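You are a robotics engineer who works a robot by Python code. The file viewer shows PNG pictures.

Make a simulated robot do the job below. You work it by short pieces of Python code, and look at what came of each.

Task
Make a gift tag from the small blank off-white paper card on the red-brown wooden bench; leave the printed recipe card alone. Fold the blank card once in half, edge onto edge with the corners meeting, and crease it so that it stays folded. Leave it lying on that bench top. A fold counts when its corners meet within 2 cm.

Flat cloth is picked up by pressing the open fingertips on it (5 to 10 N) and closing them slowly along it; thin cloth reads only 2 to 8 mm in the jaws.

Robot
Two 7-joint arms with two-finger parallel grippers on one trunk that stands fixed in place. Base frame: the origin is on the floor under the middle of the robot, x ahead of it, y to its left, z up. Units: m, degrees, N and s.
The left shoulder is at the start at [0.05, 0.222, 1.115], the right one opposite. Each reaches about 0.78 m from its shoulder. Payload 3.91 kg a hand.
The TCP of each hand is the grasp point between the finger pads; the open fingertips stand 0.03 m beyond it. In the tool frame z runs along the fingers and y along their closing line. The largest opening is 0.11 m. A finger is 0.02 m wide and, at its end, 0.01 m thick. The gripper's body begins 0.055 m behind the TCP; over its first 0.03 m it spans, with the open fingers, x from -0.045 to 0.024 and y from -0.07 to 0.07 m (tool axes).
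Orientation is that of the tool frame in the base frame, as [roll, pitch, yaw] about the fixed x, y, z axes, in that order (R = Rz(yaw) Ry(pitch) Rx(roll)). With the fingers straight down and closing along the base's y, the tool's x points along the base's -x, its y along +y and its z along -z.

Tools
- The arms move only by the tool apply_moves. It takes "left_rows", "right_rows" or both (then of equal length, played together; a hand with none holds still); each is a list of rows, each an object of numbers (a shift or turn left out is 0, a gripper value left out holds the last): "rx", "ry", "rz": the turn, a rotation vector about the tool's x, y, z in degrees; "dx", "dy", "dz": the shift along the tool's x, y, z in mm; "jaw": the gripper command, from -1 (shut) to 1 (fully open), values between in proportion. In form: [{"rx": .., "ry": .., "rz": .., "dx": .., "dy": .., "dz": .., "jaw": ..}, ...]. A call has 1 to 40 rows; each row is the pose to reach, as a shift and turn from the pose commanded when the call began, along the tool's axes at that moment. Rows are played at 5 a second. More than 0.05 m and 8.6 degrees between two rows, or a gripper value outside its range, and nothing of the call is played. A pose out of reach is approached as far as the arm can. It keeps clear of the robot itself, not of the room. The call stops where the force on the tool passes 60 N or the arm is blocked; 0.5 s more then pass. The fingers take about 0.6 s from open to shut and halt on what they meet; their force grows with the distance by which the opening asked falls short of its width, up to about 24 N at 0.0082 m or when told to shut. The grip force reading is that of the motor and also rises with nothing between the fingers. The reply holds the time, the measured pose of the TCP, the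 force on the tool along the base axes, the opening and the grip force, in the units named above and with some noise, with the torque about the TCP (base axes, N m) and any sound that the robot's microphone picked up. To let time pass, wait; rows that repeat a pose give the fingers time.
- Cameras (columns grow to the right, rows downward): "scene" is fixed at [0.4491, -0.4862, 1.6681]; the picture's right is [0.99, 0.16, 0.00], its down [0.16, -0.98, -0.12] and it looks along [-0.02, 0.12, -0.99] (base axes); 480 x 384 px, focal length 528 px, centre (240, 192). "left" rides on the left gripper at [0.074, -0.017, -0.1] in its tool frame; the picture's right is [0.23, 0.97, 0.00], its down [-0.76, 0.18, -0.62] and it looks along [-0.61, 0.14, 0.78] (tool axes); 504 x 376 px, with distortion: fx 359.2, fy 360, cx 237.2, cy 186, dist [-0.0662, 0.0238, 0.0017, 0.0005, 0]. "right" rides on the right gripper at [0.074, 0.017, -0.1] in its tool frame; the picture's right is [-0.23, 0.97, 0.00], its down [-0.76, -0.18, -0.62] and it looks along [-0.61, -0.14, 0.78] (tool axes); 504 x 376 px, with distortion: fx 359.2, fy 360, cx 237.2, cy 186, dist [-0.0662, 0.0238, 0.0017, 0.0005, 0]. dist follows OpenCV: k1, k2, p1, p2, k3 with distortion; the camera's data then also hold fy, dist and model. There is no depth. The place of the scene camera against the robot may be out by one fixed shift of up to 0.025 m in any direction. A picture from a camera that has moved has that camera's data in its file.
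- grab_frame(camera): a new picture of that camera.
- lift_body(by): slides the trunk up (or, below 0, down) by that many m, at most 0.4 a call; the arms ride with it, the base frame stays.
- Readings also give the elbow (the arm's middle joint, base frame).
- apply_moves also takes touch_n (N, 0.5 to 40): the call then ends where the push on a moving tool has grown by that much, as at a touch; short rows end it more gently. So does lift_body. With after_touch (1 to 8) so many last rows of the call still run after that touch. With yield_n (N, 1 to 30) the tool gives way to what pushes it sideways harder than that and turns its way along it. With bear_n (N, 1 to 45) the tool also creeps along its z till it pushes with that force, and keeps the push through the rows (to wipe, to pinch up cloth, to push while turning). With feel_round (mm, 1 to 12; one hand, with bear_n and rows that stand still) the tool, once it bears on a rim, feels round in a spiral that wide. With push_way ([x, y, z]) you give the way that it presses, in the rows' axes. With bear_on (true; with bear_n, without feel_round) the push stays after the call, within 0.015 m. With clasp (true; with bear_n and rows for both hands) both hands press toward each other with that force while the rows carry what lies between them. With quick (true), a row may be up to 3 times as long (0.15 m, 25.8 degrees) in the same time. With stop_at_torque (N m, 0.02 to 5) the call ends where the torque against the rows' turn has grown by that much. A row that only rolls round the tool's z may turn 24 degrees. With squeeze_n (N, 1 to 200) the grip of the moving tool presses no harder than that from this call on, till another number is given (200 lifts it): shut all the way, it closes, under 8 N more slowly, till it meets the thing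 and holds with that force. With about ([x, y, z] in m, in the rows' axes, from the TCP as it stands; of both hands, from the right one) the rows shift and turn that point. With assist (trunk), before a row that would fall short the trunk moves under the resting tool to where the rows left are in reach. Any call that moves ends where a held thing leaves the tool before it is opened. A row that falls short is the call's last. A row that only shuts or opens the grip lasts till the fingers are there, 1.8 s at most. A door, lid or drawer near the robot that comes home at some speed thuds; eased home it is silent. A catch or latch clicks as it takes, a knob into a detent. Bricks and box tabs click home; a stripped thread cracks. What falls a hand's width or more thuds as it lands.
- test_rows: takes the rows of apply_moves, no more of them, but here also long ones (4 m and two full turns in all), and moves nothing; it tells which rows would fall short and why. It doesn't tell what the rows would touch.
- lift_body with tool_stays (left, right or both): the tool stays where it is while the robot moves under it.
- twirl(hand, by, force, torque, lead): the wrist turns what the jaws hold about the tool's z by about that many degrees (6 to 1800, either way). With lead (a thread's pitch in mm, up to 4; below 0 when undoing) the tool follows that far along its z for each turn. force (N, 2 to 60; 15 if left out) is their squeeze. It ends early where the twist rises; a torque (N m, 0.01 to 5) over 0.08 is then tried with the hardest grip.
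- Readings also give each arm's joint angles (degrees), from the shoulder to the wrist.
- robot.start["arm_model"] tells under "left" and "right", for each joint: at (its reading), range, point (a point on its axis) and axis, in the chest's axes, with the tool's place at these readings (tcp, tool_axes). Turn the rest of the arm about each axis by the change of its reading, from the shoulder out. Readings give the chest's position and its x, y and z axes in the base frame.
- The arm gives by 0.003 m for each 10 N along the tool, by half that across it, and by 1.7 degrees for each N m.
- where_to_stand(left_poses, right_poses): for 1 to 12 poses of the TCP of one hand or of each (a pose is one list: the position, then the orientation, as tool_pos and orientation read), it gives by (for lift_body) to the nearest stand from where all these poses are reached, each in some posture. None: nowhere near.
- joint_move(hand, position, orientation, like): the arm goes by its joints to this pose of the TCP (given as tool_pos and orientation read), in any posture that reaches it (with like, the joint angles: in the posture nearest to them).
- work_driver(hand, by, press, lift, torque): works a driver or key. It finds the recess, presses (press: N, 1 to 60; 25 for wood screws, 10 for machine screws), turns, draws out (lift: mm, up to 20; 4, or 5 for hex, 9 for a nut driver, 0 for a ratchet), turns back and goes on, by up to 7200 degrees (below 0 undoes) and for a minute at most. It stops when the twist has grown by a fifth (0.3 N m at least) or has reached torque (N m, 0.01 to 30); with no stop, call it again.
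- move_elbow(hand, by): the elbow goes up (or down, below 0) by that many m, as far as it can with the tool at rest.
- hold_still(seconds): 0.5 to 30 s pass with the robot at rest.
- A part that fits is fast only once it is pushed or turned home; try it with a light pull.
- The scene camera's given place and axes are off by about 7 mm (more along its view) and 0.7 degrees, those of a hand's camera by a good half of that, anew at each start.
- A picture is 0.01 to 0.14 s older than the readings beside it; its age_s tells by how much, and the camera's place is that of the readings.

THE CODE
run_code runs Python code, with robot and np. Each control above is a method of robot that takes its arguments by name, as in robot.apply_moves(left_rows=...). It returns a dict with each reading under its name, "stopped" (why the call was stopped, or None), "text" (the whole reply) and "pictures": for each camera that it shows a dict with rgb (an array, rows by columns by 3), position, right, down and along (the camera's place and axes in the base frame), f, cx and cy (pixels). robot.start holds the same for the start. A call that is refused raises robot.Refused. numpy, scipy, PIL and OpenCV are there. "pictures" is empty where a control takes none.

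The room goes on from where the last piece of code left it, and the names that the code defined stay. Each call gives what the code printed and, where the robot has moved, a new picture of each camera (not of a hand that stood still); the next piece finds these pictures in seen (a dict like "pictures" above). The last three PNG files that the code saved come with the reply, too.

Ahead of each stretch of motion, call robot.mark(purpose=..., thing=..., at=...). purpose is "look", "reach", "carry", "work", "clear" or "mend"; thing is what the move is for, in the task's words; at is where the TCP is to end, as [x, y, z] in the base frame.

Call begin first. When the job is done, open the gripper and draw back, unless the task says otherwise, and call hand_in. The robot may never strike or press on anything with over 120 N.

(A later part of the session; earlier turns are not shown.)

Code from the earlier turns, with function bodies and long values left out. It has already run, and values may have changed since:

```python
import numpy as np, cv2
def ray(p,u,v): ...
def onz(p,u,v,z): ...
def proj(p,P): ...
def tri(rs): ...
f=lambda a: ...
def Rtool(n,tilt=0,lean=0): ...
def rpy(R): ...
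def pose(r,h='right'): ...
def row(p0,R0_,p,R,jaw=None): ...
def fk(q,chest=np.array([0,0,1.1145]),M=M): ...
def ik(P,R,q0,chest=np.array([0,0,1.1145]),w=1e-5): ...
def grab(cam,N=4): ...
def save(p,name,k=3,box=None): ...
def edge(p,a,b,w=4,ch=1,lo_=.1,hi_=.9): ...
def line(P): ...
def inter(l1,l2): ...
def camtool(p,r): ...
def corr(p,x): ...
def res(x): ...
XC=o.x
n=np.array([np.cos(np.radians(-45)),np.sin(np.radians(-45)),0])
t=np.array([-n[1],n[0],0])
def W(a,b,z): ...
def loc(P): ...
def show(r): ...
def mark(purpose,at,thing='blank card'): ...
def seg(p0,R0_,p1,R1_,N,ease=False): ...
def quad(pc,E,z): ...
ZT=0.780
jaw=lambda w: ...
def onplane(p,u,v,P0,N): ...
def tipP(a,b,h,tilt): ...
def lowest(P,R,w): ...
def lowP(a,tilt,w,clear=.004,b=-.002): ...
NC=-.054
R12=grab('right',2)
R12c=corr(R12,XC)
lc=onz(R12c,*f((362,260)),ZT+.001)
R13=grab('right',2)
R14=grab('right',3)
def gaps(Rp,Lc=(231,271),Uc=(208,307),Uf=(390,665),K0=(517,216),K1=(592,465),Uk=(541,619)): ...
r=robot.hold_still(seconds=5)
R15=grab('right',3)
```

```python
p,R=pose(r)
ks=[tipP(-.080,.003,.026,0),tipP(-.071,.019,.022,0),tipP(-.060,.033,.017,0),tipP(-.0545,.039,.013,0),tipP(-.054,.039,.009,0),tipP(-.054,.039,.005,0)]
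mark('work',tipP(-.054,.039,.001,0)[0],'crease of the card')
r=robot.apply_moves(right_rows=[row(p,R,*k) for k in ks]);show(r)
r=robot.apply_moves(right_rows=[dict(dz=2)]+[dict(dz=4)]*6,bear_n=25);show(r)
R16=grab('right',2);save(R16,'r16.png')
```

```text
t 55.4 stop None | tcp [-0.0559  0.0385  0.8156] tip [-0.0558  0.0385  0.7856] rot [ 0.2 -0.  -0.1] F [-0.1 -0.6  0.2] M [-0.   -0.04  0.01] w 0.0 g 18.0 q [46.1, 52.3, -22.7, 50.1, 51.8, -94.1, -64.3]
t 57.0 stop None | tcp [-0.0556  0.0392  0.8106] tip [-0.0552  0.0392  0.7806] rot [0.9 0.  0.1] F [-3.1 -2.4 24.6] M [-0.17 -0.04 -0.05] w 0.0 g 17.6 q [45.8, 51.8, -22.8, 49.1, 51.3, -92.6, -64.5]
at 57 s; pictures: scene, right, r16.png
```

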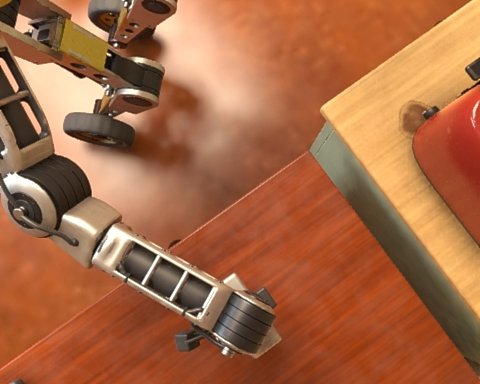

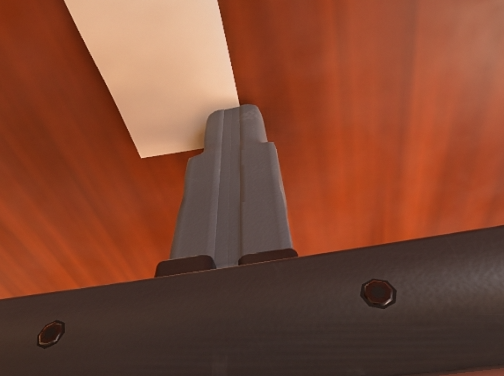

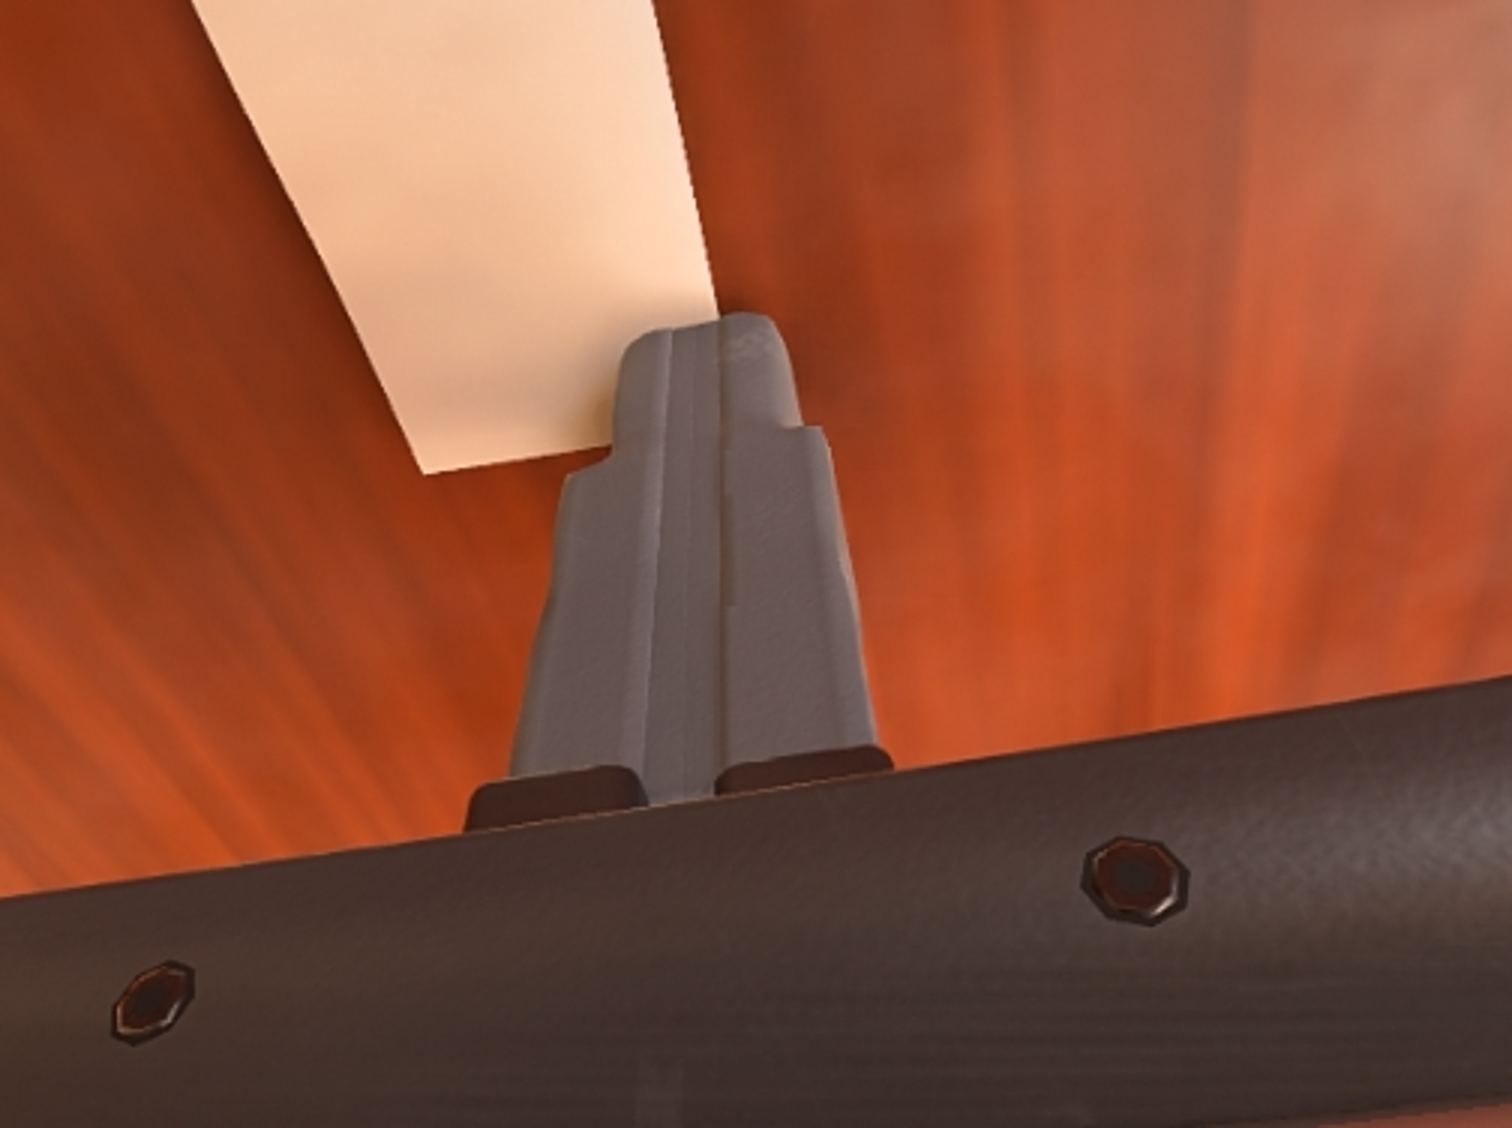

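```python
rows=[dict(dz=-9),dict(dz=-20),dict(dz=-33,dx=2,dy=1),dict(dz=-50,dx=11,dy=8,jaw=-.8),dict(dz=-68,dx=26,dy=19,jaw=-.3),dict(dz=-86,dx=44,dy=31,jaw=.3),dict(dz=-101,dx=60,dy=42,jaw=.8),dict(dz=-111,dx=71,dy=49,jaw=1),dict(dz=-115,dx=75,dy=52,jaw=1)]
print(robot.test_rows(right_rows=rows)['text'])
mark('clear',tipP(-.106,-.036,.103,0)[0],'folded card')
r=robot.apply_moves(right_rows=rows);show(r)
R17=grab('right',3);save(R17,'r17.png')
S17=grab('scene',3);save(S17,'s17.png',8,(190,280,290,370))
```

```text
every row is in reach
t 59.2 stop None | tcp [-0.1083 -0.0351  0.9119] tip [-0.1083 -0.0352  0.8819] rot [ 0.1  0.2 -0.1] F [ 0.3  0.3 -0.1] M [0.02 0.04 0.01] w 0.1101 g 0.0 q [23.6, 72.7, -5.9, 77.1, 69.6, -104.0, -56.0]
at 59 s; pictures: scene, right, r17.png, s17.png
```

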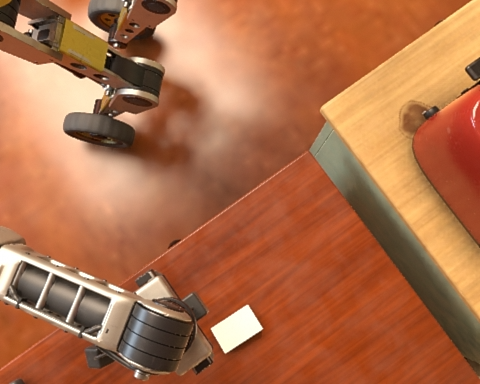

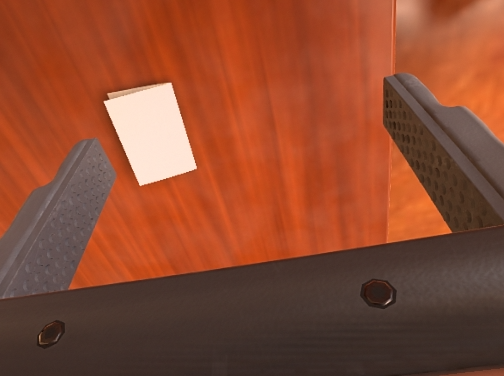

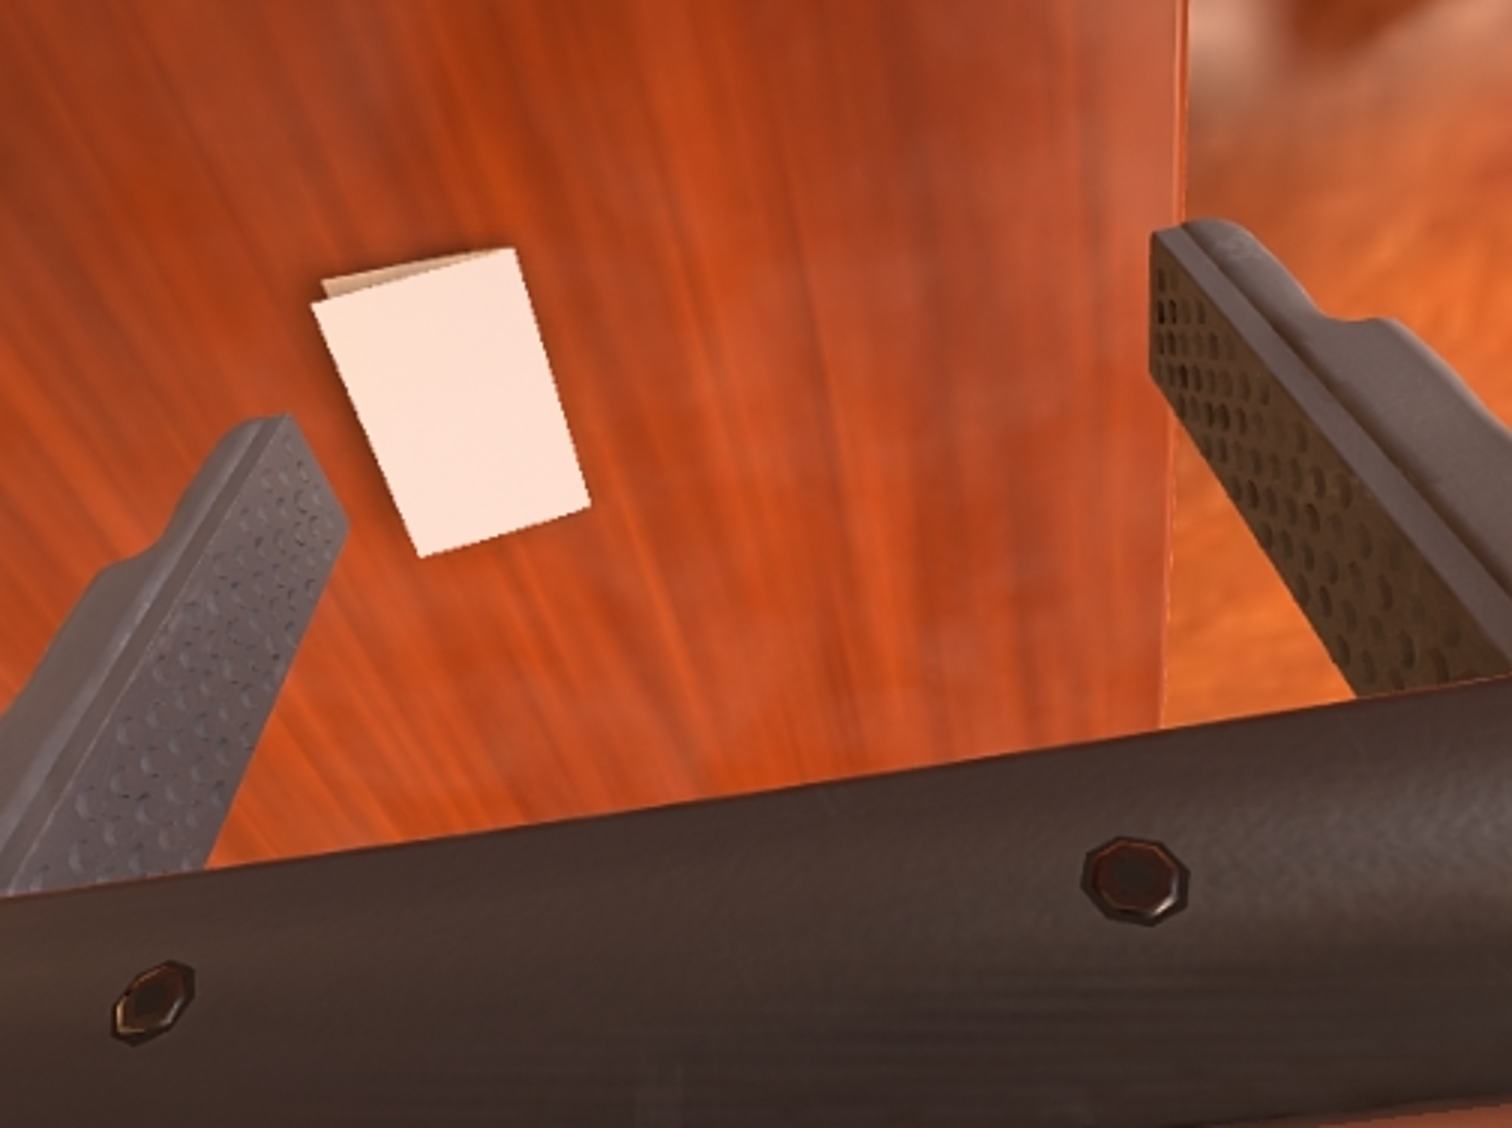

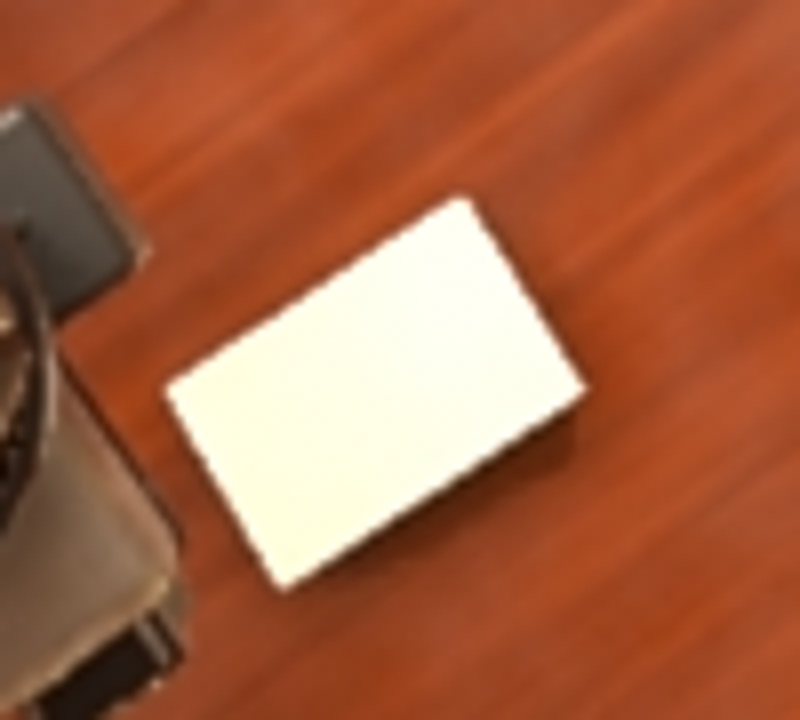

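```python
kw=dict(Lc=(321,281),Uc=(311,304),Uf=(421,558),K0=(515,248),K1=(591,505),Uk=(591,505))
gaps(R17,**kw)
r=robot.hold_still(seconds=5)
R18=grab('right',3);gaps(R18,**kw);save(R18,'r18.png',9,(90,70,210,195))
```

```text
px [102.73 101.02] [139.25 185.83] [124.32  89.54] fold [-0.0618 -0.0223  0.781 ] dir 3.0
lower [-0.0164 -0.0251  0.7805] upper [-0.0176 -0.0251  0.793 ] [-0.0136  0.046   0.7924] gaps 0.0126 0.012 halves 0.0455 0.0459
px [102.78 101.65] [139.34 186.6 ] [124.45  90.29] fold [-0.0619 -0.0227  0.781 ] dir 3.0
lower [-0.0167 -0.0255  0.7805] upper [-0.0183 -0.0255  0.7941] [-0.014   0.0456  0.7931] gaps 0.0137 0.0127 halves 0.0454 0.0457
at 64 s; pictures: scene, r18.png
```

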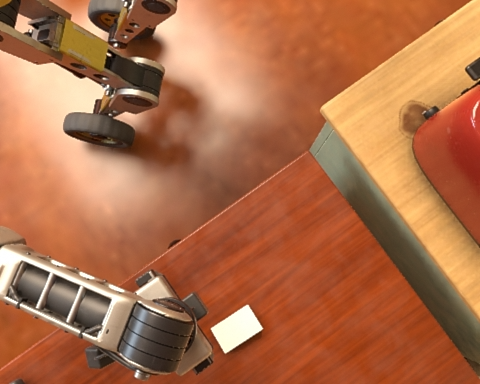

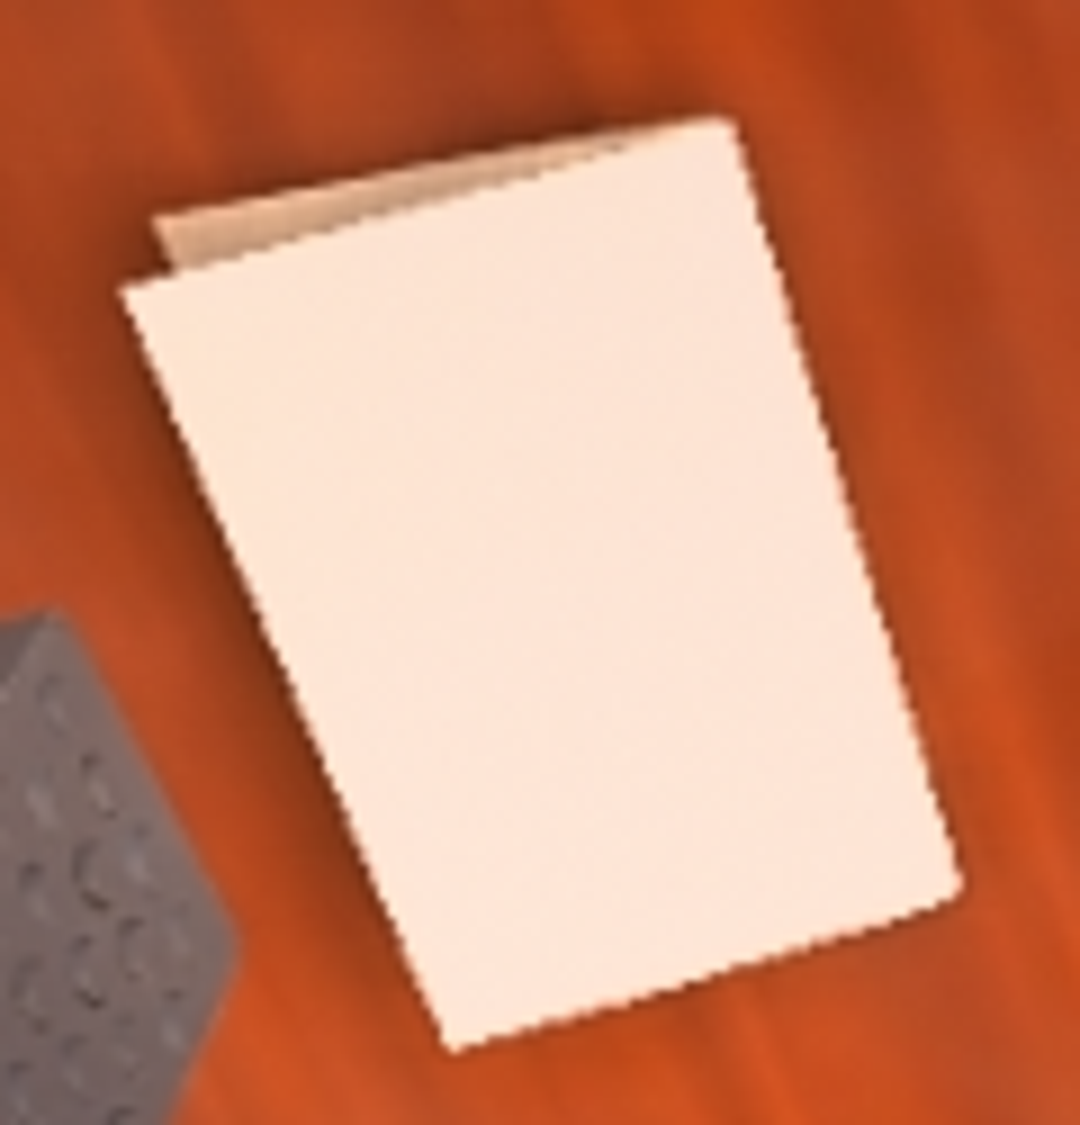

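Request:
hand_in()

```text
Handed in.
```

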